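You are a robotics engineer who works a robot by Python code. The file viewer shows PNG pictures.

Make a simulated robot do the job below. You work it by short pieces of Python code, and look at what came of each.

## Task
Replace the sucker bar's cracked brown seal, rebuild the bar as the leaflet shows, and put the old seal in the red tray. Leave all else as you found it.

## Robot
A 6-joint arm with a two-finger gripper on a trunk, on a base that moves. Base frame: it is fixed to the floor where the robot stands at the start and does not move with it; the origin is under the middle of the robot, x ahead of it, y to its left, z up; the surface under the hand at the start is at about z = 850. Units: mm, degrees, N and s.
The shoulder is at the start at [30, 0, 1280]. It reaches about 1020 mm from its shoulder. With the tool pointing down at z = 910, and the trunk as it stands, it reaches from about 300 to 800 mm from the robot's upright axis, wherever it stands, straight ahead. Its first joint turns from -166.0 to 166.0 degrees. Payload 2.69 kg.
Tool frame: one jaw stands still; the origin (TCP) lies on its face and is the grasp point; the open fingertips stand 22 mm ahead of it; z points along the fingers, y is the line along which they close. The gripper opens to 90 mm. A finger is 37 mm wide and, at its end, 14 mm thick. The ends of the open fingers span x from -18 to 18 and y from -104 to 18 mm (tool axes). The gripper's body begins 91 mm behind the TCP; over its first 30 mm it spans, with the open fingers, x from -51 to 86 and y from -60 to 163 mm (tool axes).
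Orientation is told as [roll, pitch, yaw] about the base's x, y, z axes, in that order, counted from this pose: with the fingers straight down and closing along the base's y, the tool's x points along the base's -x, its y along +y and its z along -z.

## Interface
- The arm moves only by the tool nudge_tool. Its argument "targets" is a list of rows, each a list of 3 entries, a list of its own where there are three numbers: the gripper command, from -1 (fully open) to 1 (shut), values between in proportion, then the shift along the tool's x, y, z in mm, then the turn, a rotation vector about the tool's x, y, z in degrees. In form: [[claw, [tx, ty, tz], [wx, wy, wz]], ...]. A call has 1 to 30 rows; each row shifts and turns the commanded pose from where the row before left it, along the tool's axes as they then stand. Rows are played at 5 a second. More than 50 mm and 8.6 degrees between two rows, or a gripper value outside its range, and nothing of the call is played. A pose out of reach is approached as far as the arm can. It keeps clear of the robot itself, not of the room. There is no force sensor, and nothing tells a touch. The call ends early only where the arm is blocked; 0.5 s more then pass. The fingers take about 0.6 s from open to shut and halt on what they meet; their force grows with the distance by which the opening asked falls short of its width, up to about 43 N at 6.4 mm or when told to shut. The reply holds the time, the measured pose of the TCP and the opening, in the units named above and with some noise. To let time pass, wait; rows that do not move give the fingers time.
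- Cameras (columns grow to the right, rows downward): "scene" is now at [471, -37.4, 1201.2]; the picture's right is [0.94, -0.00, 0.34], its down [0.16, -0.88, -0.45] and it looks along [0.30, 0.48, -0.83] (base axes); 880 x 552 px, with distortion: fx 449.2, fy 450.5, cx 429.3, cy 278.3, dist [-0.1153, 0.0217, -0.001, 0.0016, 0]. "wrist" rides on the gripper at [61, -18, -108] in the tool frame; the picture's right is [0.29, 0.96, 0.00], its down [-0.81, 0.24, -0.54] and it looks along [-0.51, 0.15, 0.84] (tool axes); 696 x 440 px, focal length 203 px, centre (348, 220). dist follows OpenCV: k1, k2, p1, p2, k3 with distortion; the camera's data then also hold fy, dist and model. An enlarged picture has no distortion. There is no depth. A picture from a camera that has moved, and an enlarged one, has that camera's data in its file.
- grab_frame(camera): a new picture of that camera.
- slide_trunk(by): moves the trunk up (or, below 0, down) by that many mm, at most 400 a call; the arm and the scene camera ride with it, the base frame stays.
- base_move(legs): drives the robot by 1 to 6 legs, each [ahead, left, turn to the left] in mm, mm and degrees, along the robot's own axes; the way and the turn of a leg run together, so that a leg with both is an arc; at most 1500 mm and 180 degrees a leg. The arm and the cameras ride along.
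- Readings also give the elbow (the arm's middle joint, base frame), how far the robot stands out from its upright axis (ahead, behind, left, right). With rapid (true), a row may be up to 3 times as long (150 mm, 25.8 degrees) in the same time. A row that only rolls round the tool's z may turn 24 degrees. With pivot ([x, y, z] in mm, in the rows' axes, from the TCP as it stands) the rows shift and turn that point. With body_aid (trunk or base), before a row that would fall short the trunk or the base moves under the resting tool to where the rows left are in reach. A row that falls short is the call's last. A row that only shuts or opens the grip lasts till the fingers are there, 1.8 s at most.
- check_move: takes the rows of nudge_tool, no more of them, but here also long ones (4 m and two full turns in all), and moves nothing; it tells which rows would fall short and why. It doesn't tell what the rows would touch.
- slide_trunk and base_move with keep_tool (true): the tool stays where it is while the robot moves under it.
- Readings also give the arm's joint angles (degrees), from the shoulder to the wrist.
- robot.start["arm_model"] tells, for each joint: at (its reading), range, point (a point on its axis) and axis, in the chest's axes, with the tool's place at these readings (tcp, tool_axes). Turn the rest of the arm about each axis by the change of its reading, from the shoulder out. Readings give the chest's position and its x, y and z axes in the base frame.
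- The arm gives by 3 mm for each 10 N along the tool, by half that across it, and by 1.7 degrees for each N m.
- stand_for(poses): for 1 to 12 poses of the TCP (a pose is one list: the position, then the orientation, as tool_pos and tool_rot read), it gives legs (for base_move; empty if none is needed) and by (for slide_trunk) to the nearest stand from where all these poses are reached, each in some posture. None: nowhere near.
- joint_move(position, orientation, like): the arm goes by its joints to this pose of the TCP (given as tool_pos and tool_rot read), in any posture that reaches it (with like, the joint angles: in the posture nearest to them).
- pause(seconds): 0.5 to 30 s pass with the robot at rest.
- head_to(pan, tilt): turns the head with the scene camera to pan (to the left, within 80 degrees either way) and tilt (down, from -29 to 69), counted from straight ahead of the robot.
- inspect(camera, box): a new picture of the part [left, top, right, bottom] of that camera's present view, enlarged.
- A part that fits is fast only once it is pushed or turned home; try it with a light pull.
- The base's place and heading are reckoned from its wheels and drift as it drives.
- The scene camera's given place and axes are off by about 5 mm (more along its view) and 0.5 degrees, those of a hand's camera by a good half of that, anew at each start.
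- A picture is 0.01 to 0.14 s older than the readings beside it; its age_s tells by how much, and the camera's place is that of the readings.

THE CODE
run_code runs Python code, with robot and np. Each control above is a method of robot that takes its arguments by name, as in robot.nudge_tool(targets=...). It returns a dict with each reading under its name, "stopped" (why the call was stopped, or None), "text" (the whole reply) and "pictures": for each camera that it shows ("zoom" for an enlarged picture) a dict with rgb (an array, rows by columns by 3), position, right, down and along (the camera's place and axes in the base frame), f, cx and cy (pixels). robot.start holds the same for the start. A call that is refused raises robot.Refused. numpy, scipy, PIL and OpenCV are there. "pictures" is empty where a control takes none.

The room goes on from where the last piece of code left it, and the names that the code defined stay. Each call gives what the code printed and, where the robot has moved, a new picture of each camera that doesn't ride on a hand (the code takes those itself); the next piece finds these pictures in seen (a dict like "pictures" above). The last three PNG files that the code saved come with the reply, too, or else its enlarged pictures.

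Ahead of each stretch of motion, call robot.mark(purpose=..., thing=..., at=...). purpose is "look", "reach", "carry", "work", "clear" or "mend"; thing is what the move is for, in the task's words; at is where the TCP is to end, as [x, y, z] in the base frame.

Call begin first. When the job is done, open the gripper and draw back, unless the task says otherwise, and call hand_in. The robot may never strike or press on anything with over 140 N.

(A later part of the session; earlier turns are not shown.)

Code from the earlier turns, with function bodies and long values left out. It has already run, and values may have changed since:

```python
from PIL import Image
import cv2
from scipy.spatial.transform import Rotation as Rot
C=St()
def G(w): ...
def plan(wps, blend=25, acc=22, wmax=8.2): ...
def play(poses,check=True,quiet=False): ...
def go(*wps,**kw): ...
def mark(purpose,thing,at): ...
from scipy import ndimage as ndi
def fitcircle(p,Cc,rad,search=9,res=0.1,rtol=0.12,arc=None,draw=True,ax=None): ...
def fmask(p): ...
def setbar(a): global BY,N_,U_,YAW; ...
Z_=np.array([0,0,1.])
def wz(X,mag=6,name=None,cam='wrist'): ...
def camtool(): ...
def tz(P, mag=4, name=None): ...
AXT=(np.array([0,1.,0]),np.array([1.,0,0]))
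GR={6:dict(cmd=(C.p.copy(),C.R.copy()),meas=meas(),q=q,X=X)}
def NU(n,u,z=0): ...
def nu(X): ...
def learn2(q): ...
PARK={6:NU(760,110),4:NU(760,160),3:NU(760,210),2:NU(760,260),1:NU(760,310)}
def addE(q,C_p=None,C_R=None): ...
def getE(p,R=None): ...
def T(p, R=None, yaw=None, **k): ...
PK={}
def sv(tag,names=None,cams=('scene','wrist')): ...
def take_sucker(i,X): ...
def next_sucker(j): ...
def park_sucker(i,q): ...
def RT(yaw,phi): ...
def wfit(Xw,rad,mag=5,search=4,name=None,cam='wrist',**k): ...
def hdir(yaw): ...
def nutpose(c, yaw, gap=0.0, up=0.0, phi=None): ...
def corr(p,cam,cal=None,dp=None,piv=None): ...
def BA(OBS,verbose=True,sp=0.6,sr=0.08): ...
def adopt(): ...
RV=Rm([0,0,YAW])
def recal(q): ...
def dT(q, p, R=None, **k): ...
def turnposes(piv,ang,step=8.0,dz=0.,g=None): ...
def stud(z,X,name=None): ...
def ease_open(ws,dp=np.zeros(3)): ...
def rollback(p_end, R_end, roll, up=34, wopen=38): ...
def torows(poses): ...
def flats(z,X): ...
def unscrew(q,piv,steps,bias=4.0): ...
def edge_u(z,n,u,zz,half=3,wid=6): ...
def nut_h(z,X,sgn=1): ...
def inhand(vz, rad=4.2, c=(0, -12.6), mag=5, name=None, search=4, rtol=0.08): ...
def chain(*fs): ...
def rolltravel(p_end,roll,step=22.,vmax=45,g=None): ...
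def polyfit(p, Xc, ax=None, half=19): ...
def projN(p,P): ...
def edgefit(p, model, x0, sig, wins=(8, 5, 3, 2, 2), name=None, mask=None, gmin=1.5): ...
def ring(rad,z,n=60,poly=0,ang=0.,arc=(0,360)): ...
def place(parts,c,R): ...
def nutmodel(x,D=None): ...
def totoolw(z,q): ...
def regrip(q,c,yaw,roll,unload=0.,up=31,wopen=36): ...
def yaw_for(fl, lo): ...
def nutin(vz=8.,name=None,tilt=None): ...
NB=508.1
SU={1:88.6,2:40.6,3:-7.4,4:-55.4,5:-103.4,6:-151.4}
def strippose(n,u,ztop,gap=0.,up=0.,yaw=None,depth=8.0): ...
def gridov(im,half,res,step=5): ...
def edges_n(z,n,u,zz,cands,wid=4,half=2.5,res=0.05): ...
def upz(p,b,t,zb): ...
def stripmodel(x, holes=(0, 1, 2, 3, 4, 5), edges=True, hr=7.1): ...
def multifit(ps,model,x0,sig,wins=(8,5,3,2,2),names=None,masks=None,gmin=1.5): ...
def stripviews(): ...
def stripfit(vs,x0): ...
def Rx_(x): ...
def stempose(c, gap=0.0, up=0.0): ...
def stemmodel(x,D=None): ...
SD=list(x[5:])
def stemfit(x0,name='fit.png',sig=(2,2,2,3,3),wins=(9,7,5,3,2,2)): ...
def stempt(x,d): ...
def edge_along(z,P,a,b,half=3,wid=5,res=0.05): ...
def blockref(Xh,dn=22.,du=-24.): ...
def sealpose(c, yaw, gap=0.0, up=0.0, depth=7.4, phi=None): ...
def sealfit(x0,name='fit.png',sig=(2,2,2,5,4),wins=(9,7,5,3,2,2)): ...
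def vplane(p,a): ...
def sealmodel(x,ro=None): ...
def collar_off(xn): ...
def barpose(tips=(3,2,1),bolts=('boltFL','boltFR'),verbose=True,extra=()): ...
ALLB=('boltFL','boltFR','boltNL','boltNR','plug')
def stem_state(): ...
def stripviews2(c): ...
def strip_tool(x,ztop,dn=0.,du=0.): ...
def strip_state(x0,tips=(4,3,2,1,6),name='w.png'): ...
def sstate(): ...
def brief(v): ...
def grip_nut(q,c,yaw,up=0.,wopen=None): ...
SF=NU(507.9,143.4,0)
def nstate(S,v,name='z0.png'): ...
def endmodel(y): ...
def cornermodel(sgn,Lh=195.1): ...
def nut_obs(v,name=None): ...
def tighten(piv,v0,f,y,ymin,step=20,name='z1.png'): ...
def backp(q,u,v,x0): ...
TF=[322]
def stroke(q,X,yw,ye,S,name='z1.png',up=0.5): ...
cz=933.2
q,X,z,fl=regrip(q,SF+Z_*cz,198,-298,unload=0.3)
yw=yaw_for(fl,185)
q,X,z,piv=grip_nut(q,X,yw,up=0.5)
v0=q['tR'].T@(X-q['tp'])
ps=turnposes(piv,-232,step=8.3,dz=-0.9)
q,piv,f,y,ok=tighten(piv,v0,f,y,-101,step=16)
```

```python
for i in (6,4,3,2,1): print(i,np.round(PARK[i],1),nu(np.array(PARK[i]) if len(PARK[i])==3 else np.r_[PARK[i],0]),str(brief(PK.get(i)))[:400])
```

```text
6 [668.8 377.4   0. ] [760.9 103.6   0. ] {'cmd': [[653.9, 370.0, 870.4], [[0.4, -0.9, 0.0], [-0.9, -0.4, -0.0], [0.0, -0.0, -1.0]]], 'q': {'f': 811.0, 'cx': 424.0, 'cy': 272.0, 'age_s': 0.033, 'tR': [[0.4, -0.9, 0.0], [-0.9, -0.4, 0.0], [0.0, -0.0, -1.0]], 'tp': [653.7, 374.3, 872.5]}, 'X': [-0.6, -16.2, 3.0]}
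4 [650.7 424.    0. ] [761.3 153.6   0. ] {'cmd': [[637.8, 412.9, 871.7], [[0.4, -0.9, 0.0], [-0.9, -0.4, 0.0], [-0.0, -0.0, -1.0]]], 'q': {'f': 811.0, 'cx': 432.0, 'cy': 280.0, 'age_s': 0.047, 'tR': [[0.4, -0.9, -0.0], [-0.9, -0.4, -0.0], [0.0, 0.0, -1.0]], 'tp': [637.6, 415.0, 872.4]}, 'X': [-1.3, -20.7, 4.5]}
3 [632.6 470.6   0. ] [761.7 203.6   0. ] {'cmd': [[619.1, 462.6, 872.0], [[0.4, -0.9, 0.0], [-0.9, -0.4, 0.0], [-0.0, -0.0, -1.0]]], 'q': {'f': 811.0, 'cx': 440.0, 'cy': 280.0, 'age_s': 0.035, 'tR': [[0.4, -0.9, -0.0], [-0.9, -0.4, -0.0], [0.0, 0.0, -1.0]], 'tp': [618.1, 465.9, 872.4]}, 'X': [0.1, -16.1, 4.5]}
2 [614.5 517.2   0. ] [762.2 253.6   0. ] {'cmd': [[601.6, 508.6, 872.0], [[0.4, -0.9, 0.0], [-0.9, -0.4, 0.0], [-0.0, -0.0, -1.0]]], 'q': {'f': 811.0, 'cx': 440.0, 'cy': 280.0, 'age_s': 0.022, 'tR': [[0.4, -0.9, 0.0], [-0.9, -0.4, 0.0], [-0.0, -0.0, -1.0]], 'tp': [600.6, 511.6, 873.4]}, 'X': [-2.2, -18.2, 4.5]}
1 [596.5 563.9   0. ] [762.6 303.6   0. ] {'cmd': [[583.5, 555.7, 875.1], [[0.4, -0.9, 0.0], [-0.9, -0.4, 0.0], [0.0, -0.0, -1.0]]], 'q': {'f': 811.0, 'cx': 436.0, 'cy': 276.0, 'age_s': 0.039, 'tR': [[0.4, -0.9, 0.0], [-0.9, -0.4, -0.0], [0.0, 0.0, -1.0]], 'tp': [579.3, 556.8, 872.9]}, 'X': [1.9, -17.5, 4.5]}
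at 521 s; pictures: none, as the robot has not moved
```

```python
SP={i:(PK[i]['q']['tp']+PK[i]['q']['tR']@(PK[i]['X']+[0,1.5,0]))*[1,1,0]+Z_*869.9 for i in (6,4,3,2,1)}
print({i:nu(p) for i,p in SP.items()})
def suckpose(c,gap=0.,up=0.,depth=5.0): return c-N_*(14.8+gap)+Z_*(depth+up)
mark('clear','nut',C.p+Z_*50)
play([(C.p,C.R,G(w)) for w in(23,27,31)],check=False,quiet=True)
h=hdir(-83);p0=C.p.copy();ph=suckpose(SP[6],gap=6,up=26)
ps0=plan([dict(p=p0+h*3+Z_*3,v=5,b=2),dict(p=p0+h*3+Z_*48,w=36,v=25,b=14),
   dict(p=NU(600,135,1000),R=RT(0,-5),w=40,b=40),dict(p=NU(700,118,975),R=RT(75,0),w=44,b=40),T(ph+Z_*35-N_*4,R=RV,b=20),T(ph,R=RV,v=25)])
print(len(ps0),[np.round(nu(p[0]+p[1]@[0,0,22])).tolist() for p in ps0[::2]])
mark('reach','sucker',suckpose(SP[6]))
play(ps0)
X,rr,sc,q,o,z=wfit(SP[6]-Z_*0.8,14.8,mag=5,search=6,name='h.png',rtol=.04);addE(q)
print('hover',nu(X),round(rr,2),round(sc,2),'tool err',nu(q['tp']-ph))
Image.fromarray(robot.grab_frame(camera='wrist')['pictures']['wrist']['rgb']).resize((1392,880)).save('w.png')
zs=wz(SP[6]-Z_*5,6);Image.fromarray(cv2.resize(zs['rgb'],None,fx=2,fy=2,interpolation=cv2.INTER_CUBIC)).save('h.png')
```

```text
{6: array([760.4, 106.8, 869.9]), 4: array([765. , 151.2, 869.9]), 3: array([761.1, 204.4, 869.9]), 2: array([763.8, 255.6, 869.9]), 1: array([760. , 301.5, 869.9])}
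29 [[526.0, 139.0, 922.0], [530.0, 139.0, 963.0], [541.0, 139.0, 968.0], [556.0, 139.0, 971.0], [570.0, 138.0, 973.0], [585.0, 137.0, 974.0], [599.0, 136.0, 974.0], [619.0, 133.0, 972.0], [640.0, 129.0, 968.0], [662.0, 125.0, 963.0], [683.0, 121.0, 957.0], [702.0, 117.0, 947.0], [719.0, 112.0, 932.0], [734.0, 108.0, 913.0], [741.0, 107.0, 878.0]]
t=528.2 pos=[647.6 372.9 901.3] rot=[0.0, 0.2, 111.3] w=44.1 dpos=[-1.1 -0.2  1.4] drot=[-0.1, 0.11, -0.51] j=[-29.6, 35.8, 0.0, 100.6, -0.4, 43.5, -81.2] stop=None
hover [762.1 109.2 869.1] 14.88 2.78 tool err [0.5 0.8 1.3]
at 528 s; pictures: scene, w.png, h.png
```

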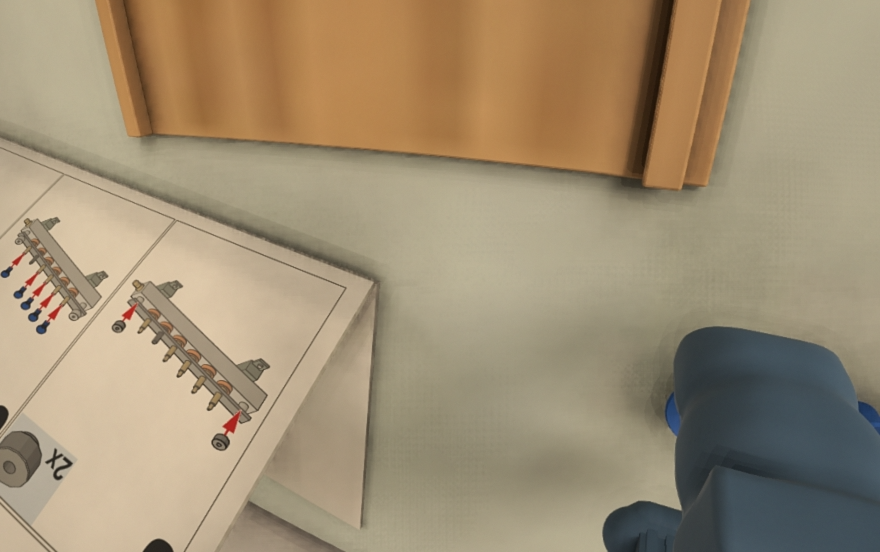

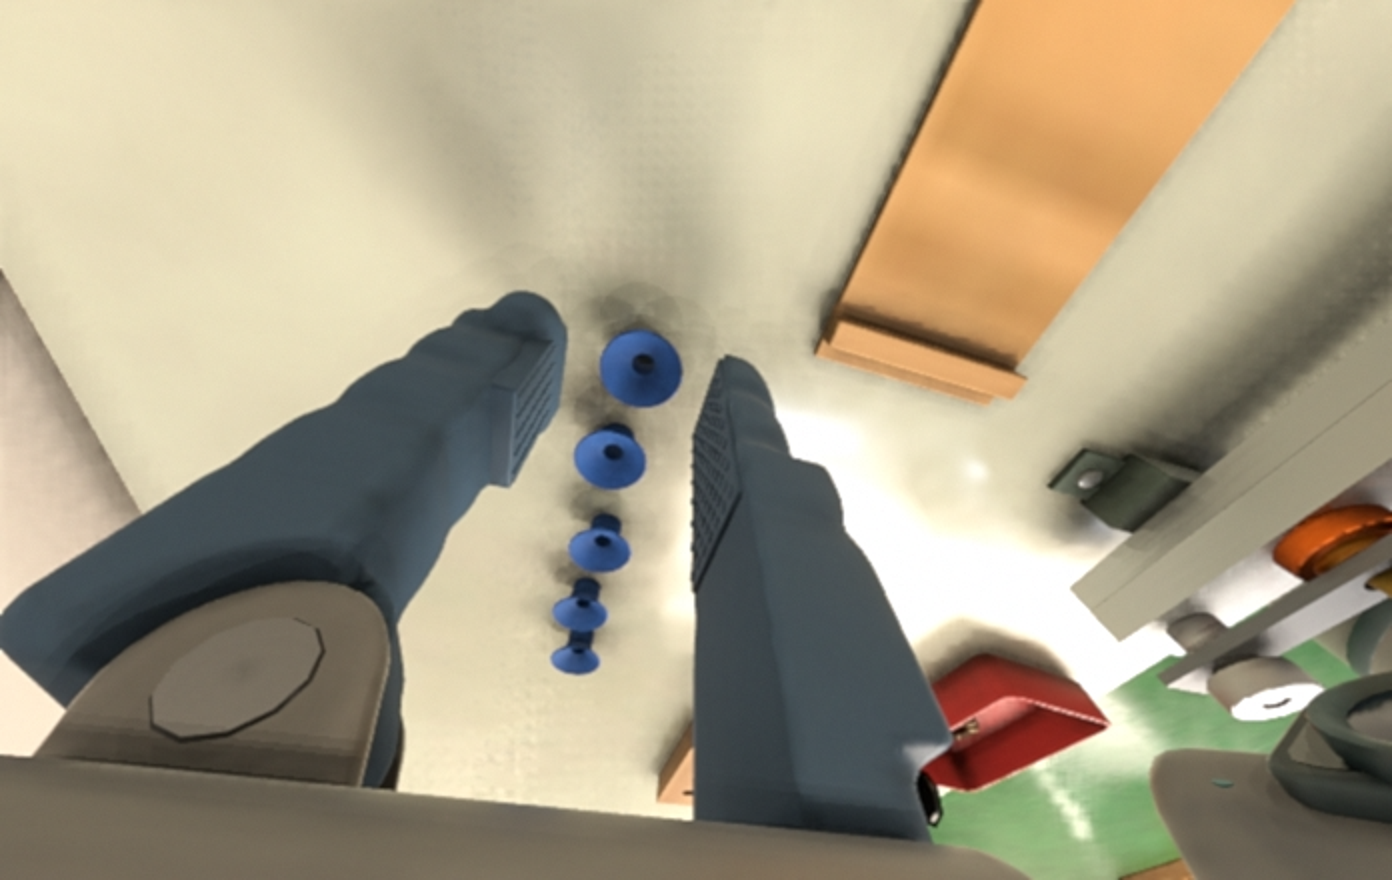

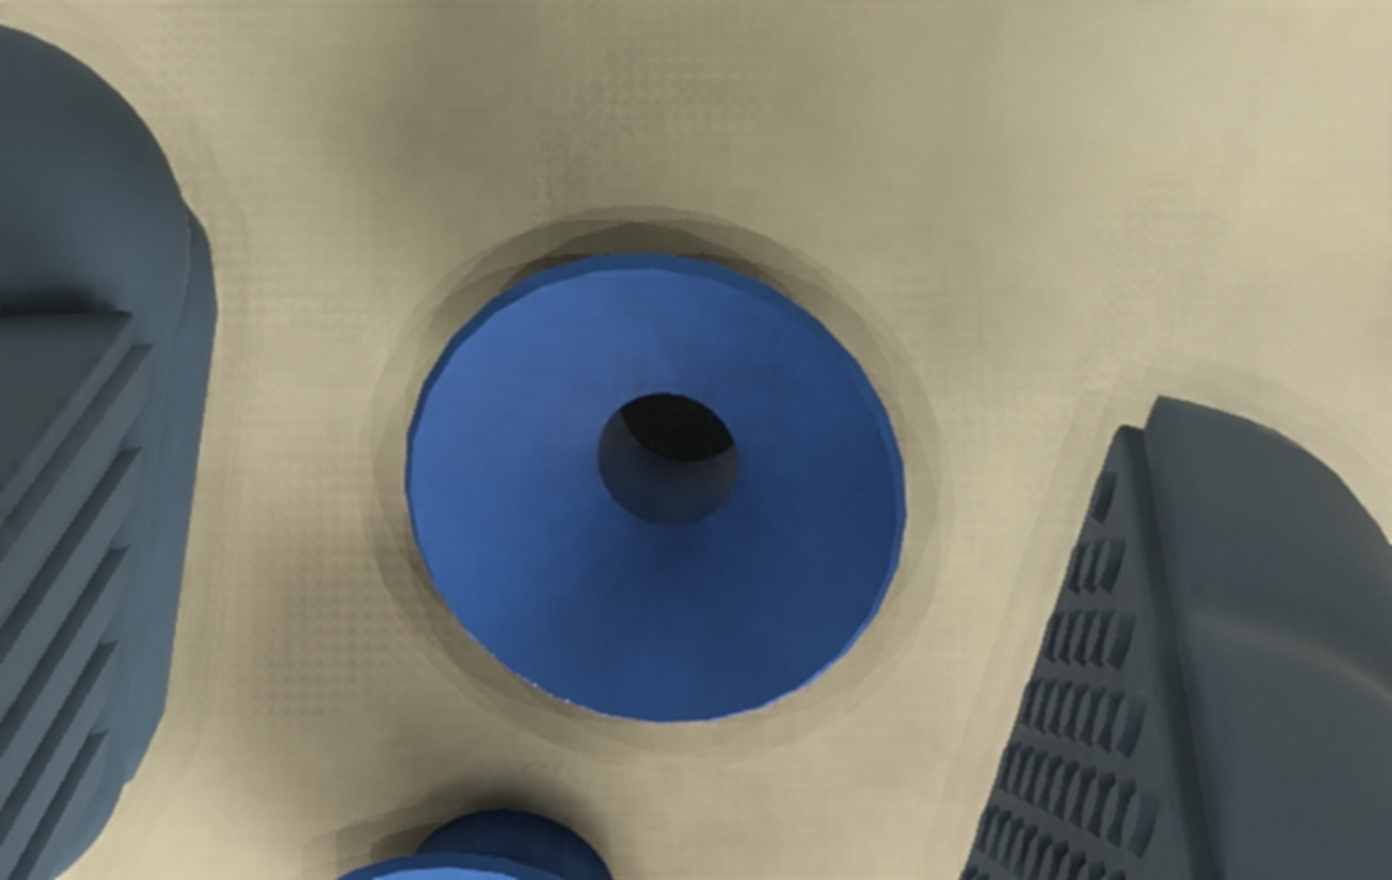

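```python
def suckparts(D,near=0.):
    # tool-like frame: z down, x toward the camera
    return [ring(D[0],D[1],80,arc=(-80,80)),ring(D[2],0,120),ring(D[3],D[4],60),ring(D[3],D[5],16,arc=(140,215))]
def suckmodel(x,D=None):
    D=SD if D is None else D
    return place(suckparts(D),x[:3],Rot.from_rotvec([x[3],x[4],0],degrees=True).as_matrix())
SD=[14.9,0.8,14.3,4.3,8.5,19.3]
zs2=wz(SP[4]-Z_*5,6)
X2,rr2,o,sc=fitcircle(zs2,SP[4]-Z_*0.8,14.8,search=6,rtol=.04);print(nu(X2),rr2)
for zz,XX,nm in((zs,X,'f1.png'),(zs2,X2,'f2.png')):
    def m(y): return place(suckparts([y[2],y[3],y[4],y[5],y[6],y[7]]),np.r_[y[:2],869.9],RV)
    y,e,n=edgefit(zz,m,[XX[0],XX[1],*SD],[2,2,.5,.5,.5,.3,3,3],wins=(9,6,4,3,2,2),name=nm,gmin=0.8);print(np.round(y,2).tolist(),e,n)
```

```text
[766.  152.  869.1] 14.437141136584907
[667.97, 382.69, 14.8, 0.01, 14.8, 4.32, 6.32, 16.96] 0.24250317719269257 276
[655.8, 423.67, 14.89, 1.04, 14.37, 4.34, 7.46, 19.87] 0.23176369453033532 274
at 528 s; pictures: f1.png, f2.png
```

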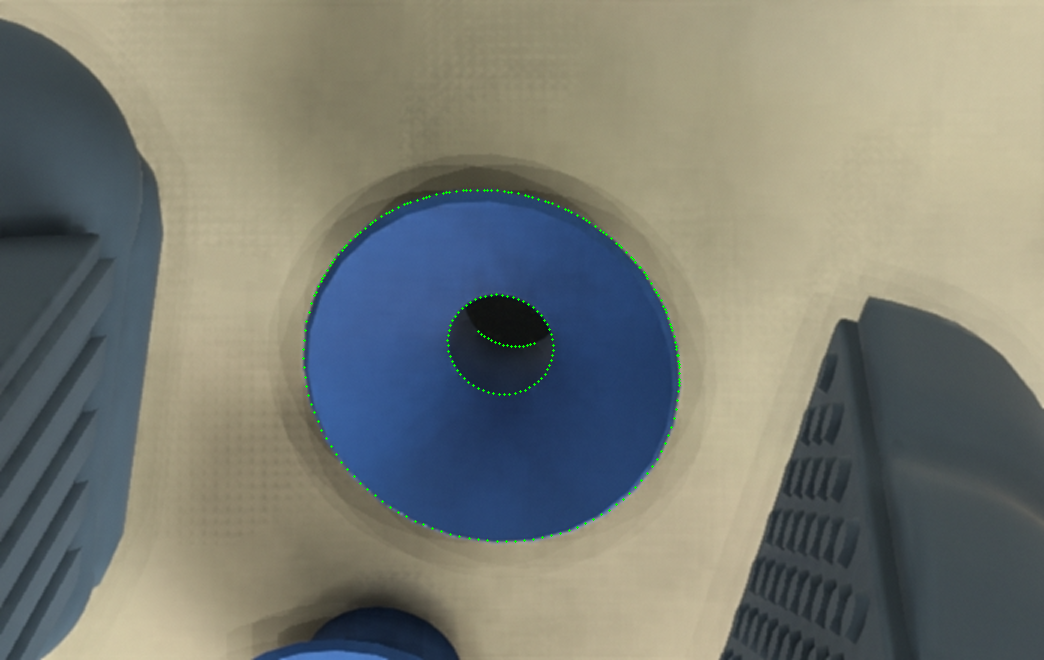

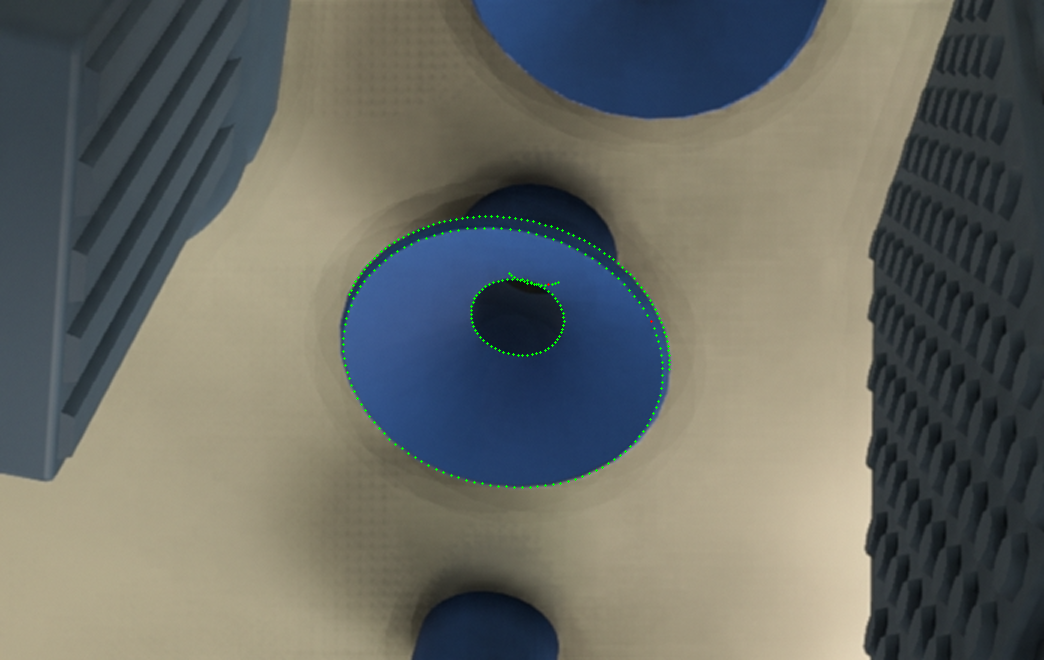

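```python
def suckparts(D):
    return [ring(D[0],D[1],120,arc=(-115,115)),ring(D[2],0,50,arc=(-60,60)),ring(D[2]+0.1,0,40,arc=(150,210)),ring(D[3],D[4],80),ring(D[3],D[5],30,arc=(140,215))]
SD=[14.89,1.04,14.37,4.34,7.46,19.0]
def m(y): return place(suckparts([y[2],y[3],y[4],y[5],y[6],y[7]]),np.r_[y[:2],869.9],RV)
y,e,n=edgefit(zs,m,[*(X[:2]-U_[:2]*.2),*SD],[2,2,.2,.1,.1,.3,1,3],wins=(3,2,2,1.5),name='f1.png',gmin=0.8);print(np.round(y,2).tolist(),e,n)
```

```text
[667.82, 383.08, 14.91, 0.99, 14.31, 4.34, 7.35, 18.05] 0.04235124027694717 320
at 528 s; pictures: f1.png
```

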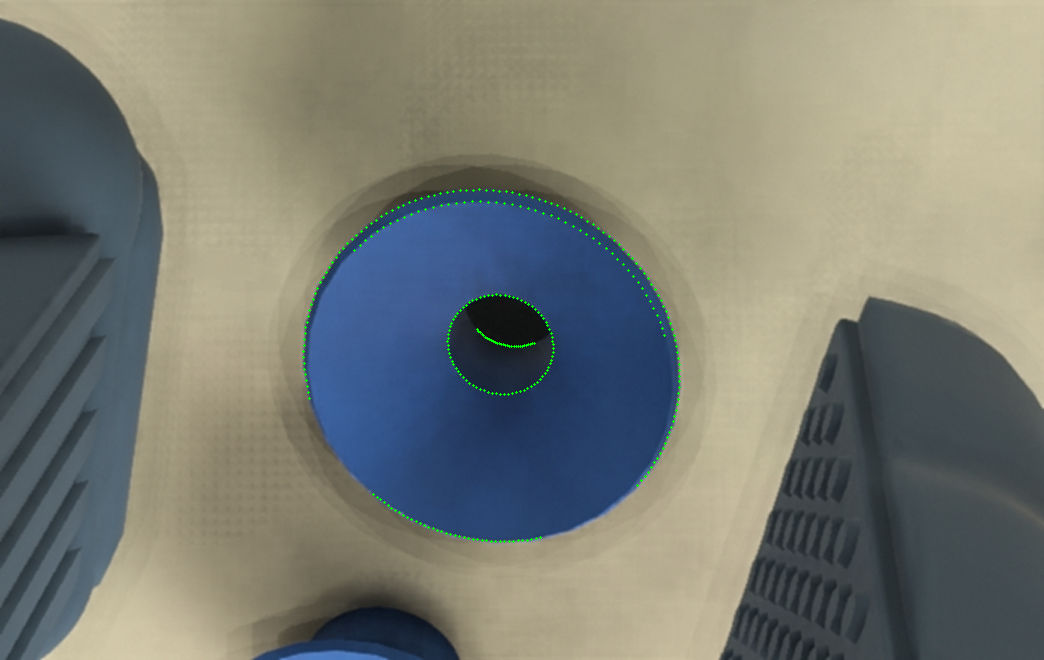

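```python
SD=[14.91,0.99,14.31,4.34,7.35,18.05]
def suckfit(P0,name='fit.png',tilt=(0,0),sig=(2,2,2,4,4),search=4,mag=6,verbose=True):
    P0=np.array(P0,float);q=tz(P0+[0,0,4],mag);m=ndi.binary_dilation(fmask(q),iterations=3) if False else None
    Xb,rr,o,sc=fitcircle(q,P0+[0,0,SD[4]],SD[3],search=search,ax=AXT,rtol=.06)
    Rt=Rot.from_rotvec([tilt[0],tilt[1],0],degrees=True).as_matrix()
    x0=np.r_[Xb-Rt@[0,0,SD[4]],tilt]
    x,e,n=edgefit(q,suckmodel,x0,sig,wins=(8,6,4,3,2,1.5,1.5),name=name,gmin=0.8,mask=m)
    if verbose: print('sucker in tool',np.round(x,2).tolist(),'res',round(e,2),n,'bore sc',round(sc,1))
    return x,q
def suckpt(x,d): return x[:3]+Rot.from_rotvec([x[3],x[4],0],degrees=True).as_matrix()@[0,0,d]
def grip_sucker(q,c):
    pg=suckpose(c,gap=0.8,depth=5.2);pa=suckpose(c,gap=3.2,depth=5.2)
    mark('reach','sucker',pg)
    go(dT(q,pa,RV,w=40,v=11,b=2),dT(q,pg,RV,w=36,v=3),quiet=True)
    x,q=suckfit([0,-15.6,5.2],name=None)
    sh=N_*np.clip(-13.7-x[1],0,4)-Z_*np.clip(x[2]-5.5,0,3)*(x[2]>6.5)
    play([(C.p+sh*0.5,C.R,G(32)),(C.p+sh,C.R,G(27)),(C.p+sh,C.R,1.0),(C.p+sh,C.R,1.0)],check=False)
    return suckfit([x[0],-13.6,x[2]])
c6=np.r_[y[:2],869.9]
x,q=grip_sucker(q,c6)
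```

```text
sucker in tool [-0.48, -16.25, 4.4, -0.16, 0.22] res 0.2 320 bore sc 2.5
t=530.6 pos=[655.9 377.7 874.2] rot=[0.1, -0.1, 111.6] w=25.8 dpos=[-0.5 -0.2  1.4] drot=[-0.15, 0.34, -0.52] j=[-29.4, 39.3, 0.0, 99.1, 0.0, 41.4, -82.0] stop=None
sucker in tool [0.0, -13.71, 3.82, 2.12, 0.15] res 0.2 317 bore sc 2.3
at 531 s; pictures: scene, fit.png
```

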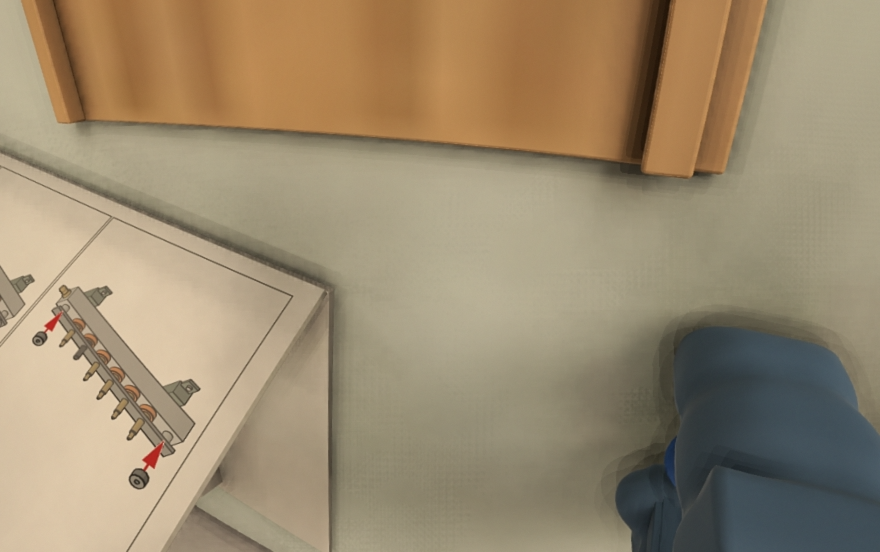

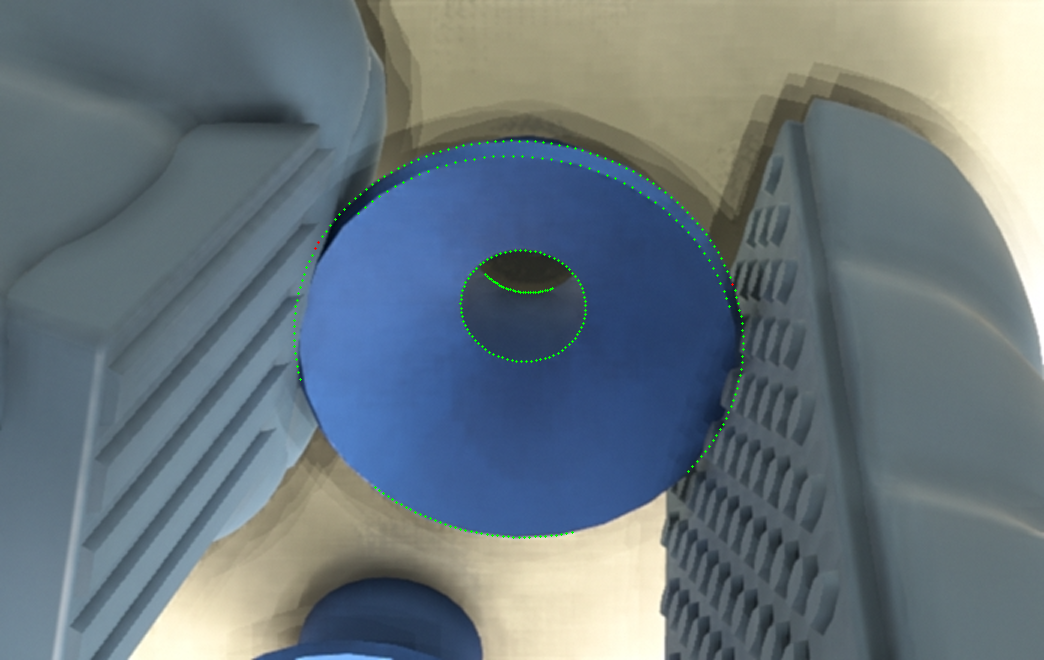

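```python
HB=19.0
def suck_tool(x,i,zb):
    R=RV@Rot.from_rotvec([x[3],x[4],0],degrees=True).as_matrix().T
    return NU(NB,SU[i],zb)-R@suckpt(x,HB),R
BARE=[1,2,3,4,6]
def sstate(x,i,name='fit.png',extra=()):
    x,q=suckfit(x[:3],name=name,tilt=x[3:5],search=2)
    d=barpose(tips=[j for j in BARE if j!=i],bolts=ALLB,verbose=False,extra=extra)
    b=q['tp']+q['tR']@suckpt(x,HB)-d;ax=q['tR']@(suckpt(x,1)-x[:3])
    print('  neck end',nu(b),'off',nu(NU(NB,SU[i],0)-b)[:2],'rim z',round((q['tp']+q['tR']@x[:3]-d)[2],1),'lean',nu(np.degrees(ax))[:2],'lag',nu(q['tp']-d-C.p),'d',nu(d),'w',C.last['gripper_width'])
    return x,q,b,d
def carry_sucker(x,i):
    ph,Rh=suck_tool(x,i,953.5);mark('carry','sucker',suck_tool(x,i,939)[0])
    v=(C.p-ph)*[1,1,0];v/=np.linalg.norm(v)
    ps=plan([dict(p=C.p+Z_*50,v=22,b=24),T(ph+v*90+Z_*26,R=Rh,v=42,b=45),T(ph+Z_*24,R=Rh,v=36,b=18),T(ph,R=Rh,v=9)],acc=16)
    print([np.round(nu(p[0]+p[1]@suckpt(x,HB))).tolist() for p in ps])
    play(ps);x,q,b,d=sstate(x,i);addE(q);return x,q,b,d
x,q,b,d=carry_sucker(x,6)
Image.fromarray(robot.grab_frame(camera='wrist')['pictures']['wrist']['rgb']).resize((1392,880)).save('w.png')
```

```text
[[764.0, 109.0, 862.0], [764.0, 108.0, 883.0], [756.0, 101.0, 901.0], [734.0, 78.0, 912.0], [708.0, 51.0, 923.0], [681.0, 24.0, 934.0], [654.0, -3.0, 945.0], [628.0, -31.0, 956.0], [601.0, -58.0, 966.0], [574.0, -85.0, 974.0], [550.0, -109.0, 977.0], [528.0, -133.0, 977.0], [513.0, -147.0, 975.0], [509.0, -151.0, 968.0], [509.0, -151.0, 960.0], [509.0, -151.0, 952.0]]
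t=534.9 pos=[514.5  41.9 978.8] rot=[2.1, 0.0, 111.6] w=25.8 dpos=[-1.8 -0.4  3.3] drot=[-0.12, 0.12, -0.29] j=[8.3, 7.3, 0.0, 132.5, -1.5, 41.9, -118.5] stop=None
sucker in tool [-0.0, -13.71, 3.83, 2.14, -0.02] res 0.25 318 bore sc 2.3
  neck end [ 507.5 -151.4  955.3] off [ 0.6 -0. ] rim z 974.3 lean [ 0.1 -0. ] lag [-1.5  0.   3.1] d [-0.5  0.4  0. ] w 25.8
at 535 s; pictures: scene, fit.png, w.png
```

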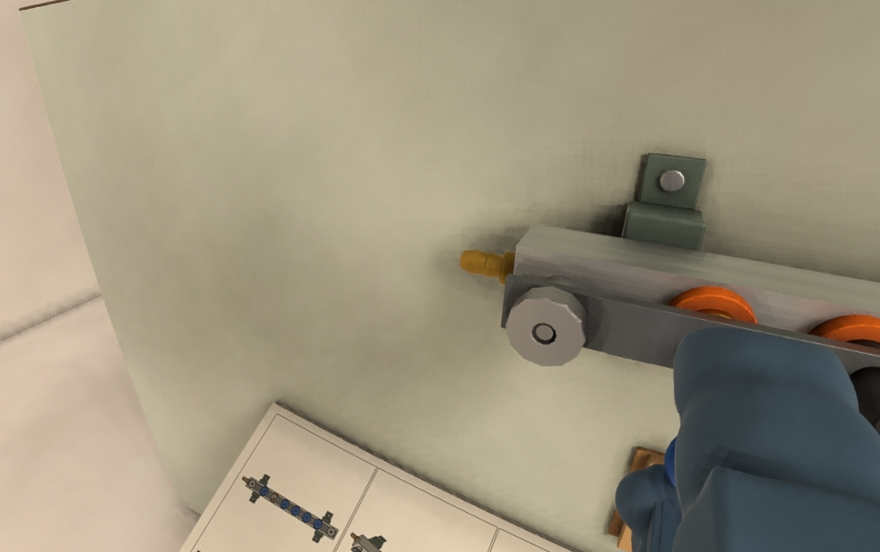

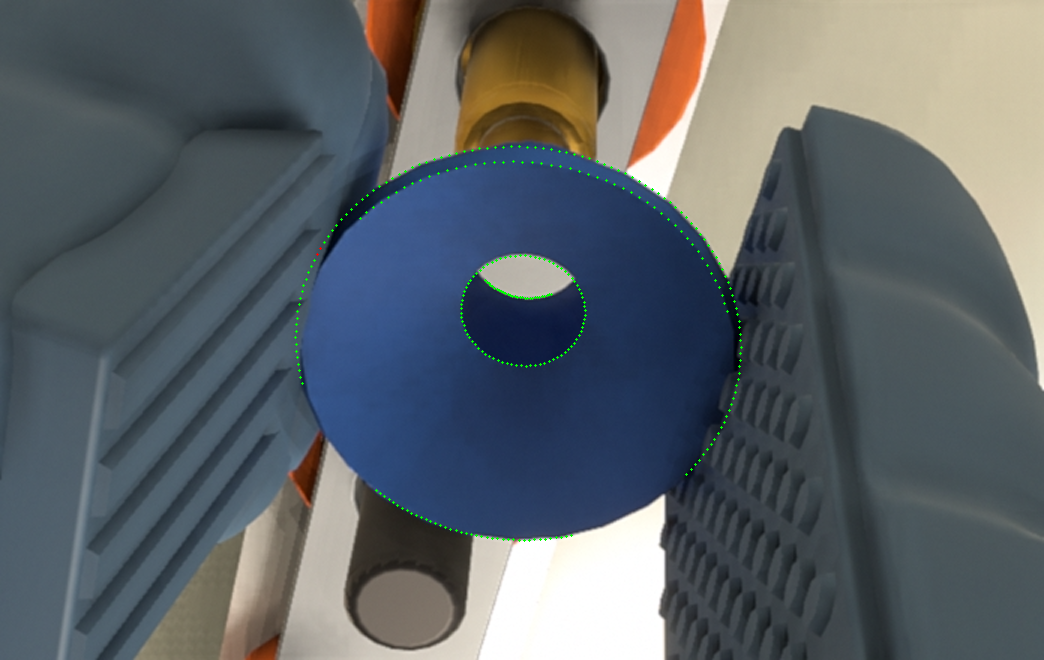

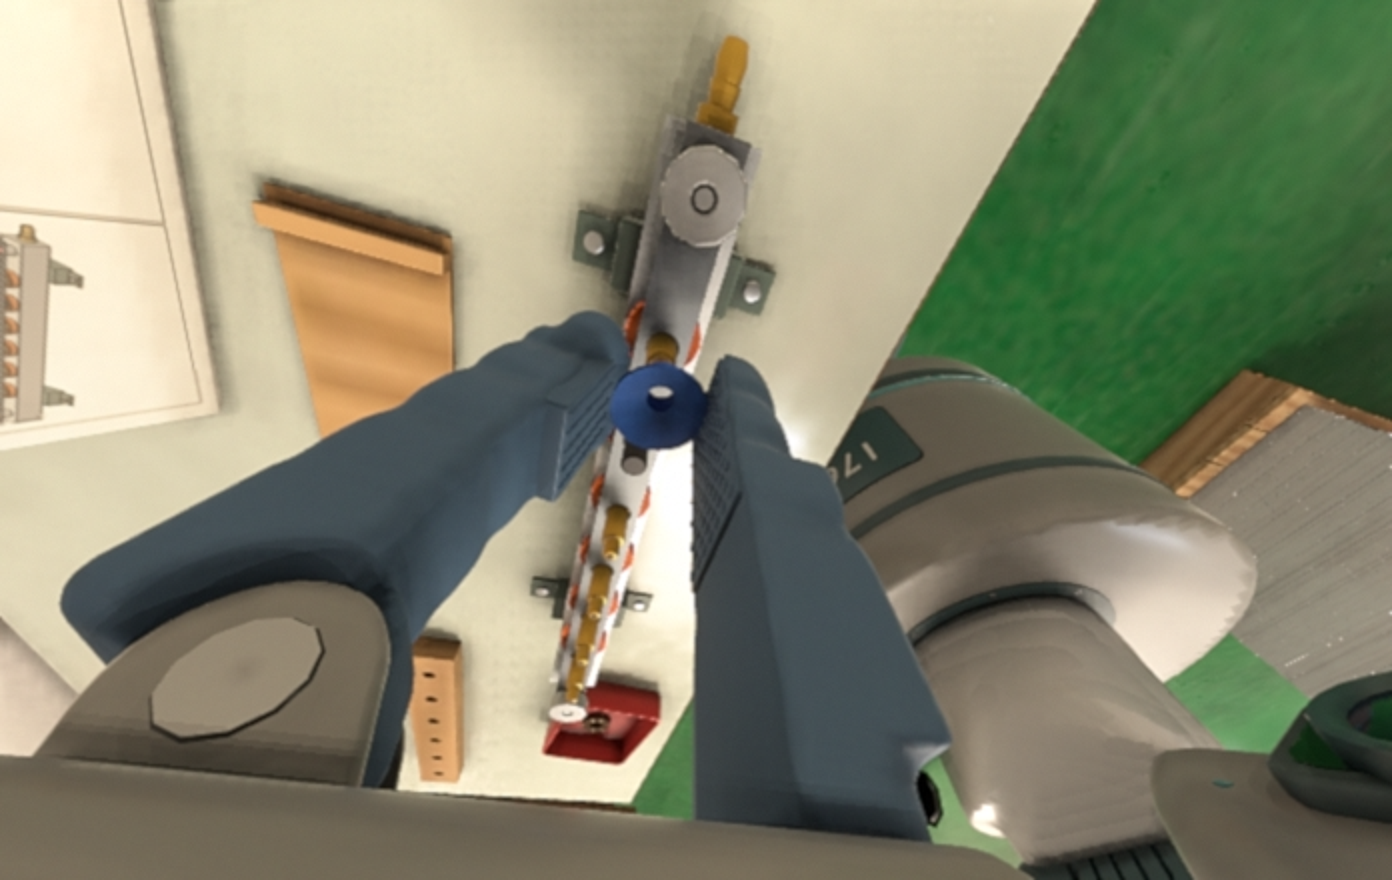

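```python
off=(NU(NB,SU[6],0)-b)*[1,1,0]
go(dict(p=C.p+off*0.8-Z_*4,v=4,b=1),dict(p=C.p+off*0.8+Z_*(944.5-b[2]),v=3))
x,q,b,d=sstate(x,6)
```

```text
t=536.1 pos=[514.5  41.8 967.8] rot=[2.1, 0.0, 111.6] w=25.8 dpos=[-2.3 -0.7  3.1] drot=[-0.12, 0.12, -0.29] j=[8.3, 8.4, 0.0, 133.3, -1.5, 40.0, -118.5] stop=None
sucker in tool [-0.02, -13.72, 3.84, 1.98, -0.03] res 0.24 316 bore sc 2.5
  neck end [ 507.  -150.9  944.5] off [ 1.1 -0.5] rim z 963.5 lean [-0.  0.] lag [-2.5  0.5  3.2] d [ 0.6  0.7 -0.3] w 25.8
at 536 s; pictures: scene, fit.png
```

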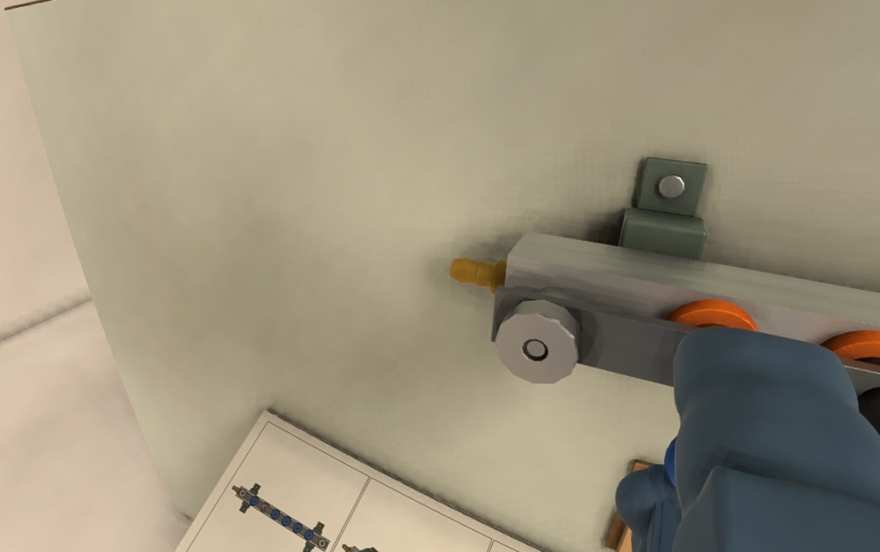

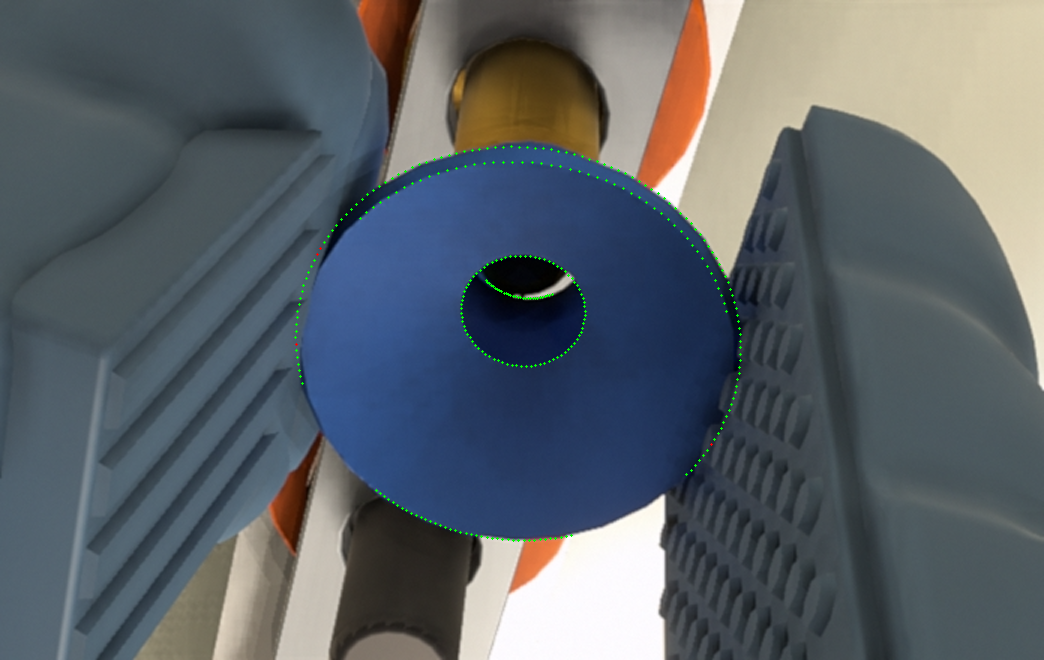

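```python
lag0=(q['tp']-d-C.p)[2]
off=(NU(NB,SU[6],0)-b)*[1,1,0]
mark('work','sucker',q['tp']-Z_*5.6)
go(dict(p=C.p+off*0.8-Z_*2,v=3,b=1),dict(p=C.p+off*0.8+Z_*(938.9-b[2]-7.5),v=3.5))
x,q,b,d=sstate(x,6)
```

```text
t=537.2 pos=[515.2  42.2 961.7] rot=[1.8, 0.0, 111.6] w=25.1 dpos=[-2.6 -0.2 10.2] drot=[-0.01, -0.16, -0.29] j=[8.1, 9.4, 0.0, 133.2, -1.6, 38.9, -118.2] stop=None
sucker in tool [-0.16, -13.54, 4.13, 2.29, -0.3] res 0.25 305 bore sc 2.8
  neck end [ 507.8 -150.8  938.4] off [ 0.3 -0.6] rim z 957.4 lean [0.5 0.3] lag [-2.6  0.8 10.4] d [0.4 1.4 0.4] w 25.1
at 537 s; pictures: scene, fit.png
```

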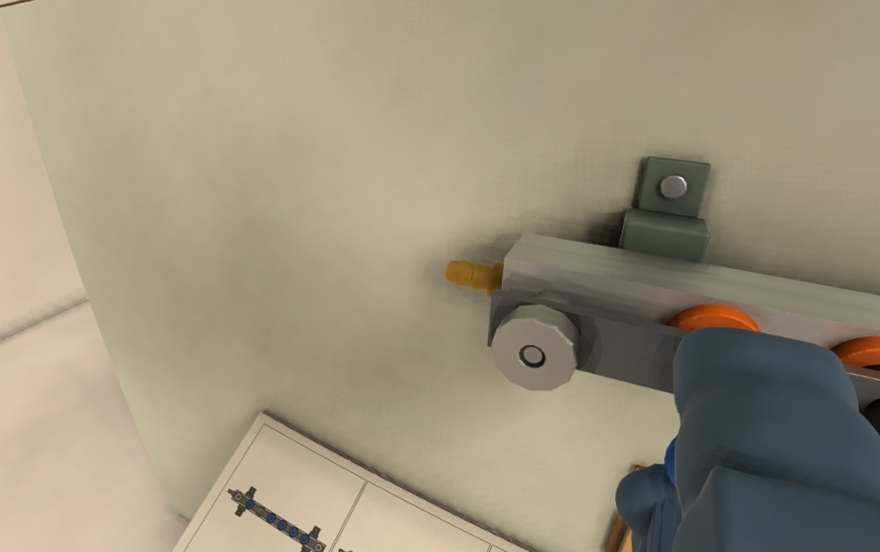

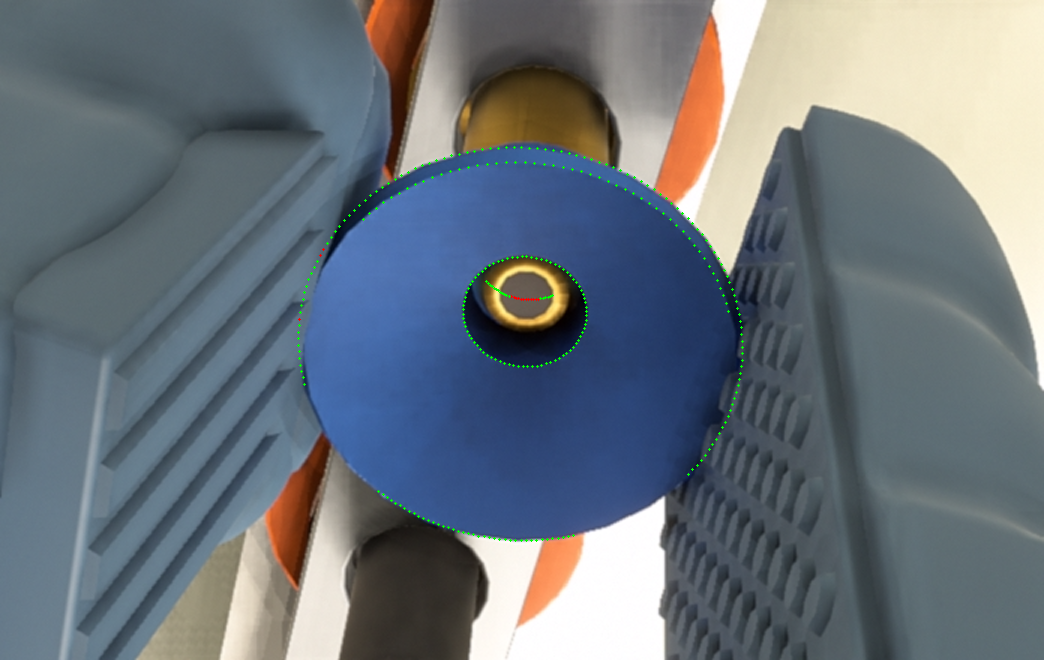

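```python
def nip(x,q,verbose=True):
    P=suckpt(x,9.6);X,rr,o,sc=fitcircle(q,P,1.9,search=2.5,rtol=.1,res=.05,ax=AXT)
    r=X-q['position'];a=suckpt(x,1)-x[:3]
    A=np.c_[r,-a];t=np.linalg.lstsq(A,x[:3]-q['position'],rcond=None)[0]
    if verbose: print(f'  nipple depth under rim {t[1]:.2f} r {rr:.2f} sc {sc:.1f}')
    return t[1]
nip(x,q);xp=x.copy()
go(dict(p=C.p+Z_*((q['tp']-d-C.p)[2]-lag0+2.8),v=4))
x,q,b,d=sstate(x,6);nip(x,q);
```

```text
nipple depth under rim 10.09 r 1.91 sc 2.7
t=538.0 pos=[515.6  42.3 962.2] rot=[2.2, -0.1, 111.7] w=25.4 dpos=[-2.2 -0.1  0.6] drot=[-0.06, 0.25, -0.19] j=[8.2, 9.1, 0.0, 133.3, -1.6, 39.4, -118.3] stop=None
sucker in tool [-0.09, -13.63, 3.99, 2.3, -0.17] res 0.25 303 bore sc 2.8
  neck end [ 508.2 -151.   939. ] off [-0.1 -0.4] rim z 958.0 lean [0.2 0.3] lag [-2.2  0.7  0.9] d [ 0.8 -0.2 -0.2] w 25.4
  nipple depth under rim 10.07 r 1.90 sc 2.7
at 538 s; pictures: scene, fit.png
```

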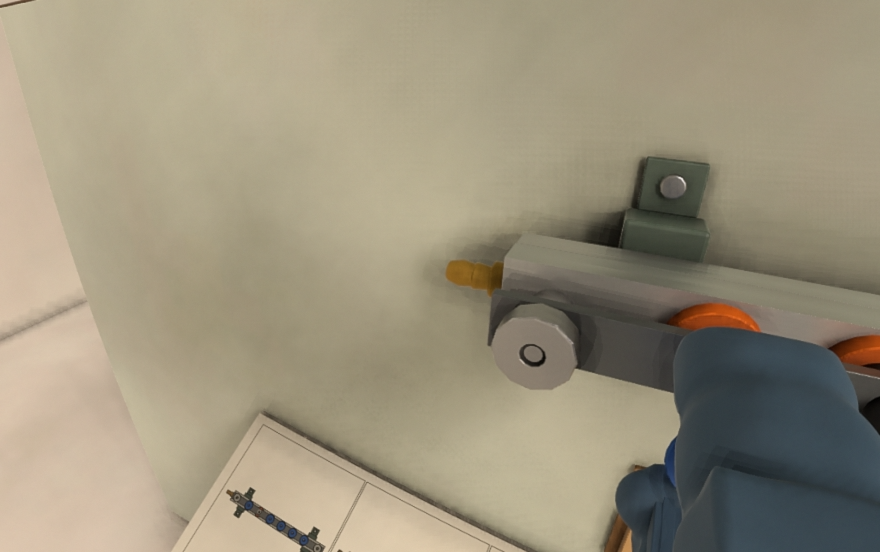

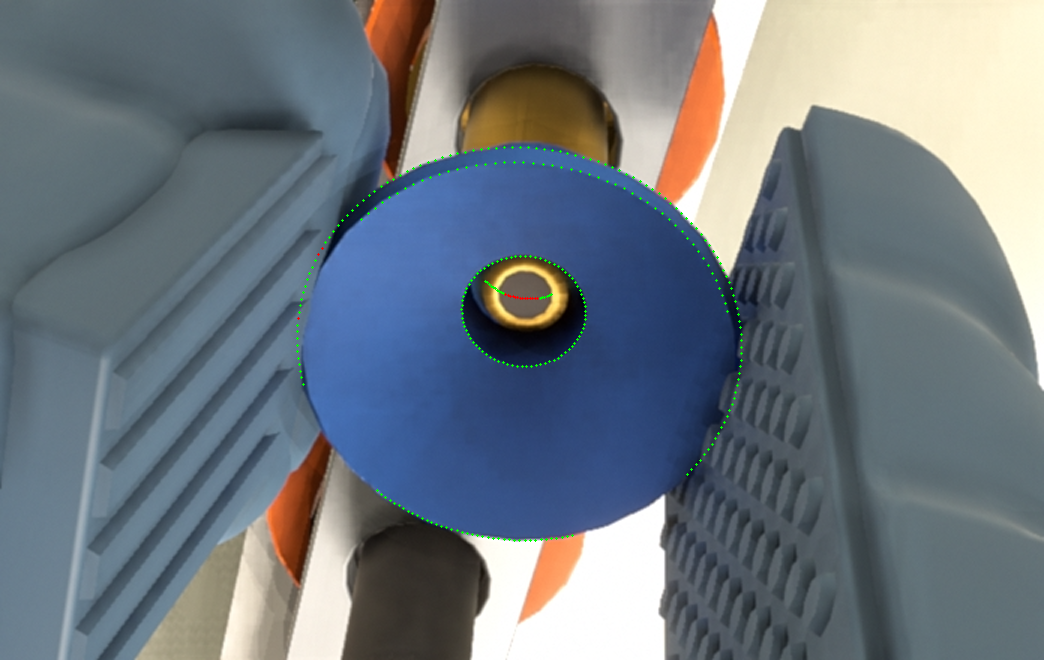

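```python
for i in (6,4,3,2,1):
    qo=GR[i]['q'];Xb,rr,o,sc=fitcircle(qo,np.array(GR[i]['X'])+[0,0,6.5],SD[3],search=3,ax=AXT,rtol=.06)
    xo,e,n=edgefit(qo,suckmodel,np.r_[Xb-[0,0,SD[4]],0,0],(2,2,2,1,1),wins=(6,4,3,2,1.5,1.5),gmin=0.8,name='o.png' if i==4 else None)
    print(i,np.round(xo,2),round(e,2),end='');nip(xo,qo)
```

```text
6 [ -2.1 -14.9   4.8   0.1  -1.2] 0.41  nipple depth under rim 10.56 r 1.91 sc 2.7
4 [ -1.7 -14.7   6.2   1.1  -1.3] 0.28  nipple depth under rim 10.28 r 1.89 sc 2.8
3 [ -0.3 -14.8   4.4  -0.1  -1.8] 0.37  nipple depth under rim 10.37 r 1.92 sc 2.8
2 [ -2.6 -14.8   5.9   0.8  -1.7] 0.3  nipple depth under rim 10.41 r 1.90 sc 2.8
1 [  1.3 -14.8   2.8  -0.5  -0.5] 0.25  nipple depth under rim 10.17 r 1.89 sc 2.6
at 538 s; pictures: o.png
```

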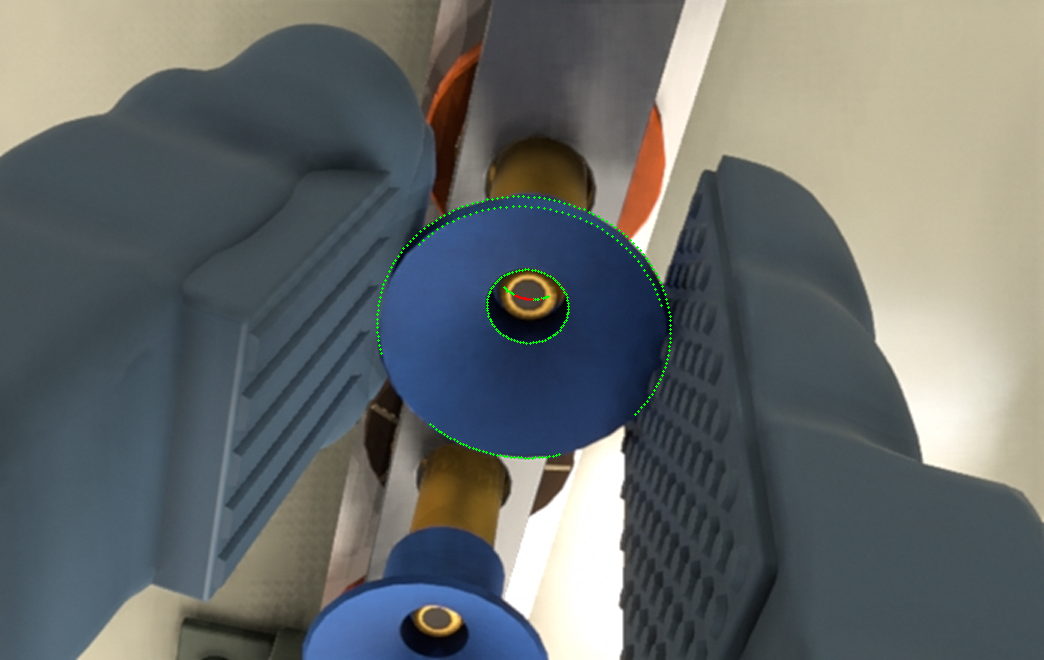

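```python
def release_sucker(unload):
    mark('clear','sucker',C.p+Z_*40)
    play([(C.p-Z_*unload,C.R,G(w)) for w in(23,27,32)],check=False,quiet=True)
def to_sucker(j):
    p0=C.p.copy();ph=suckpose(SP[j],gap=5,up=24);v=(p0-ph)*[1,1,0];v/=np.linalg.norm(v)
    ps=plan([dict(p=p0-N_*3.5+Z_*2,w=38,v=5,b=2),dict(p=p0-N_*3.5+Z_*48,w=43,v=24,b=16),T(ph+v*75+Z_*72,R=RV,v=46,b=50),T(ph+Z_*32,R=RV,v=36,b=20),T(ph,R=RV,v=20)])
    print([np.round(nu(p[0]+p[1]@[0,0,22])).tolist() for p in ps])
    mark('reach','sucker',suckpose(SP[j]));play(ps)
    q=tz([0,-20,30],4);P0=q['tR'].T@(SP[j]-q['tp'])
    x,q=suckfit(P0,name='h.png',search=6,sig=(2,2,2,.5,.5));addE(q)
    r=q['tR']@(x[:3]-q['position']);o=q['tp']+q['tR']@q['position'];c=q['tp']+q['tR']@x[:3];c2=o+r*(869.9-o[2])/r[2]
    print('parked sucker',nu(c),'by plane',nu(c2),'tool err',nu(q['tp']-ph));return q,(c+c2)/2
SP[4]=NU(766,152,869.9)
release_sucker(2.0);BARE.remove(6)
q,c=to_sucker(4)
```

```text
[[493.0, -152.0, 941.0], [493.0, -152.0, 959.0], [495.0, -149.0, 981.0], [517.0, -123.0, 981.0], [545.0, -90.0, 976.0], [573.0, -56.0, 970.0], [601.0, -23.0, 965.0], [629.0, 11.0, 960.0], [658.0, 44.0, 955.0], [686.0, 78.0, 948.0], [709.0, 105.0, 937.0], [728.0, 129.0, 922.0], [744.0, 148.0, 906.0], [747.0, 151.0, 888.0], [747.0, 151.0, 875.0]]
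t=543.5 pos=[638.5 415.2 898.2] rot=[-0.1, -0.2, 111.7] w=43.3 dpos=[ 0.5 -1.4  1.6] drot=[0.03, 0.18, -0.41] j=[-33.6, 37.6, 0.0, 97.9, 0.2, 44.2, -77.9] stop=None
sucker in tool [-0.01, -19.15, 28.11, -0.14, 0.23] res 0.17 320 bore sc 2.4
parked sucker [765.4 150.9 870. ] by plane [765.4 151.  869.9] tool err [-0.  -1.2 -0.8]
at 544 s; pictures: scene, h.png
```

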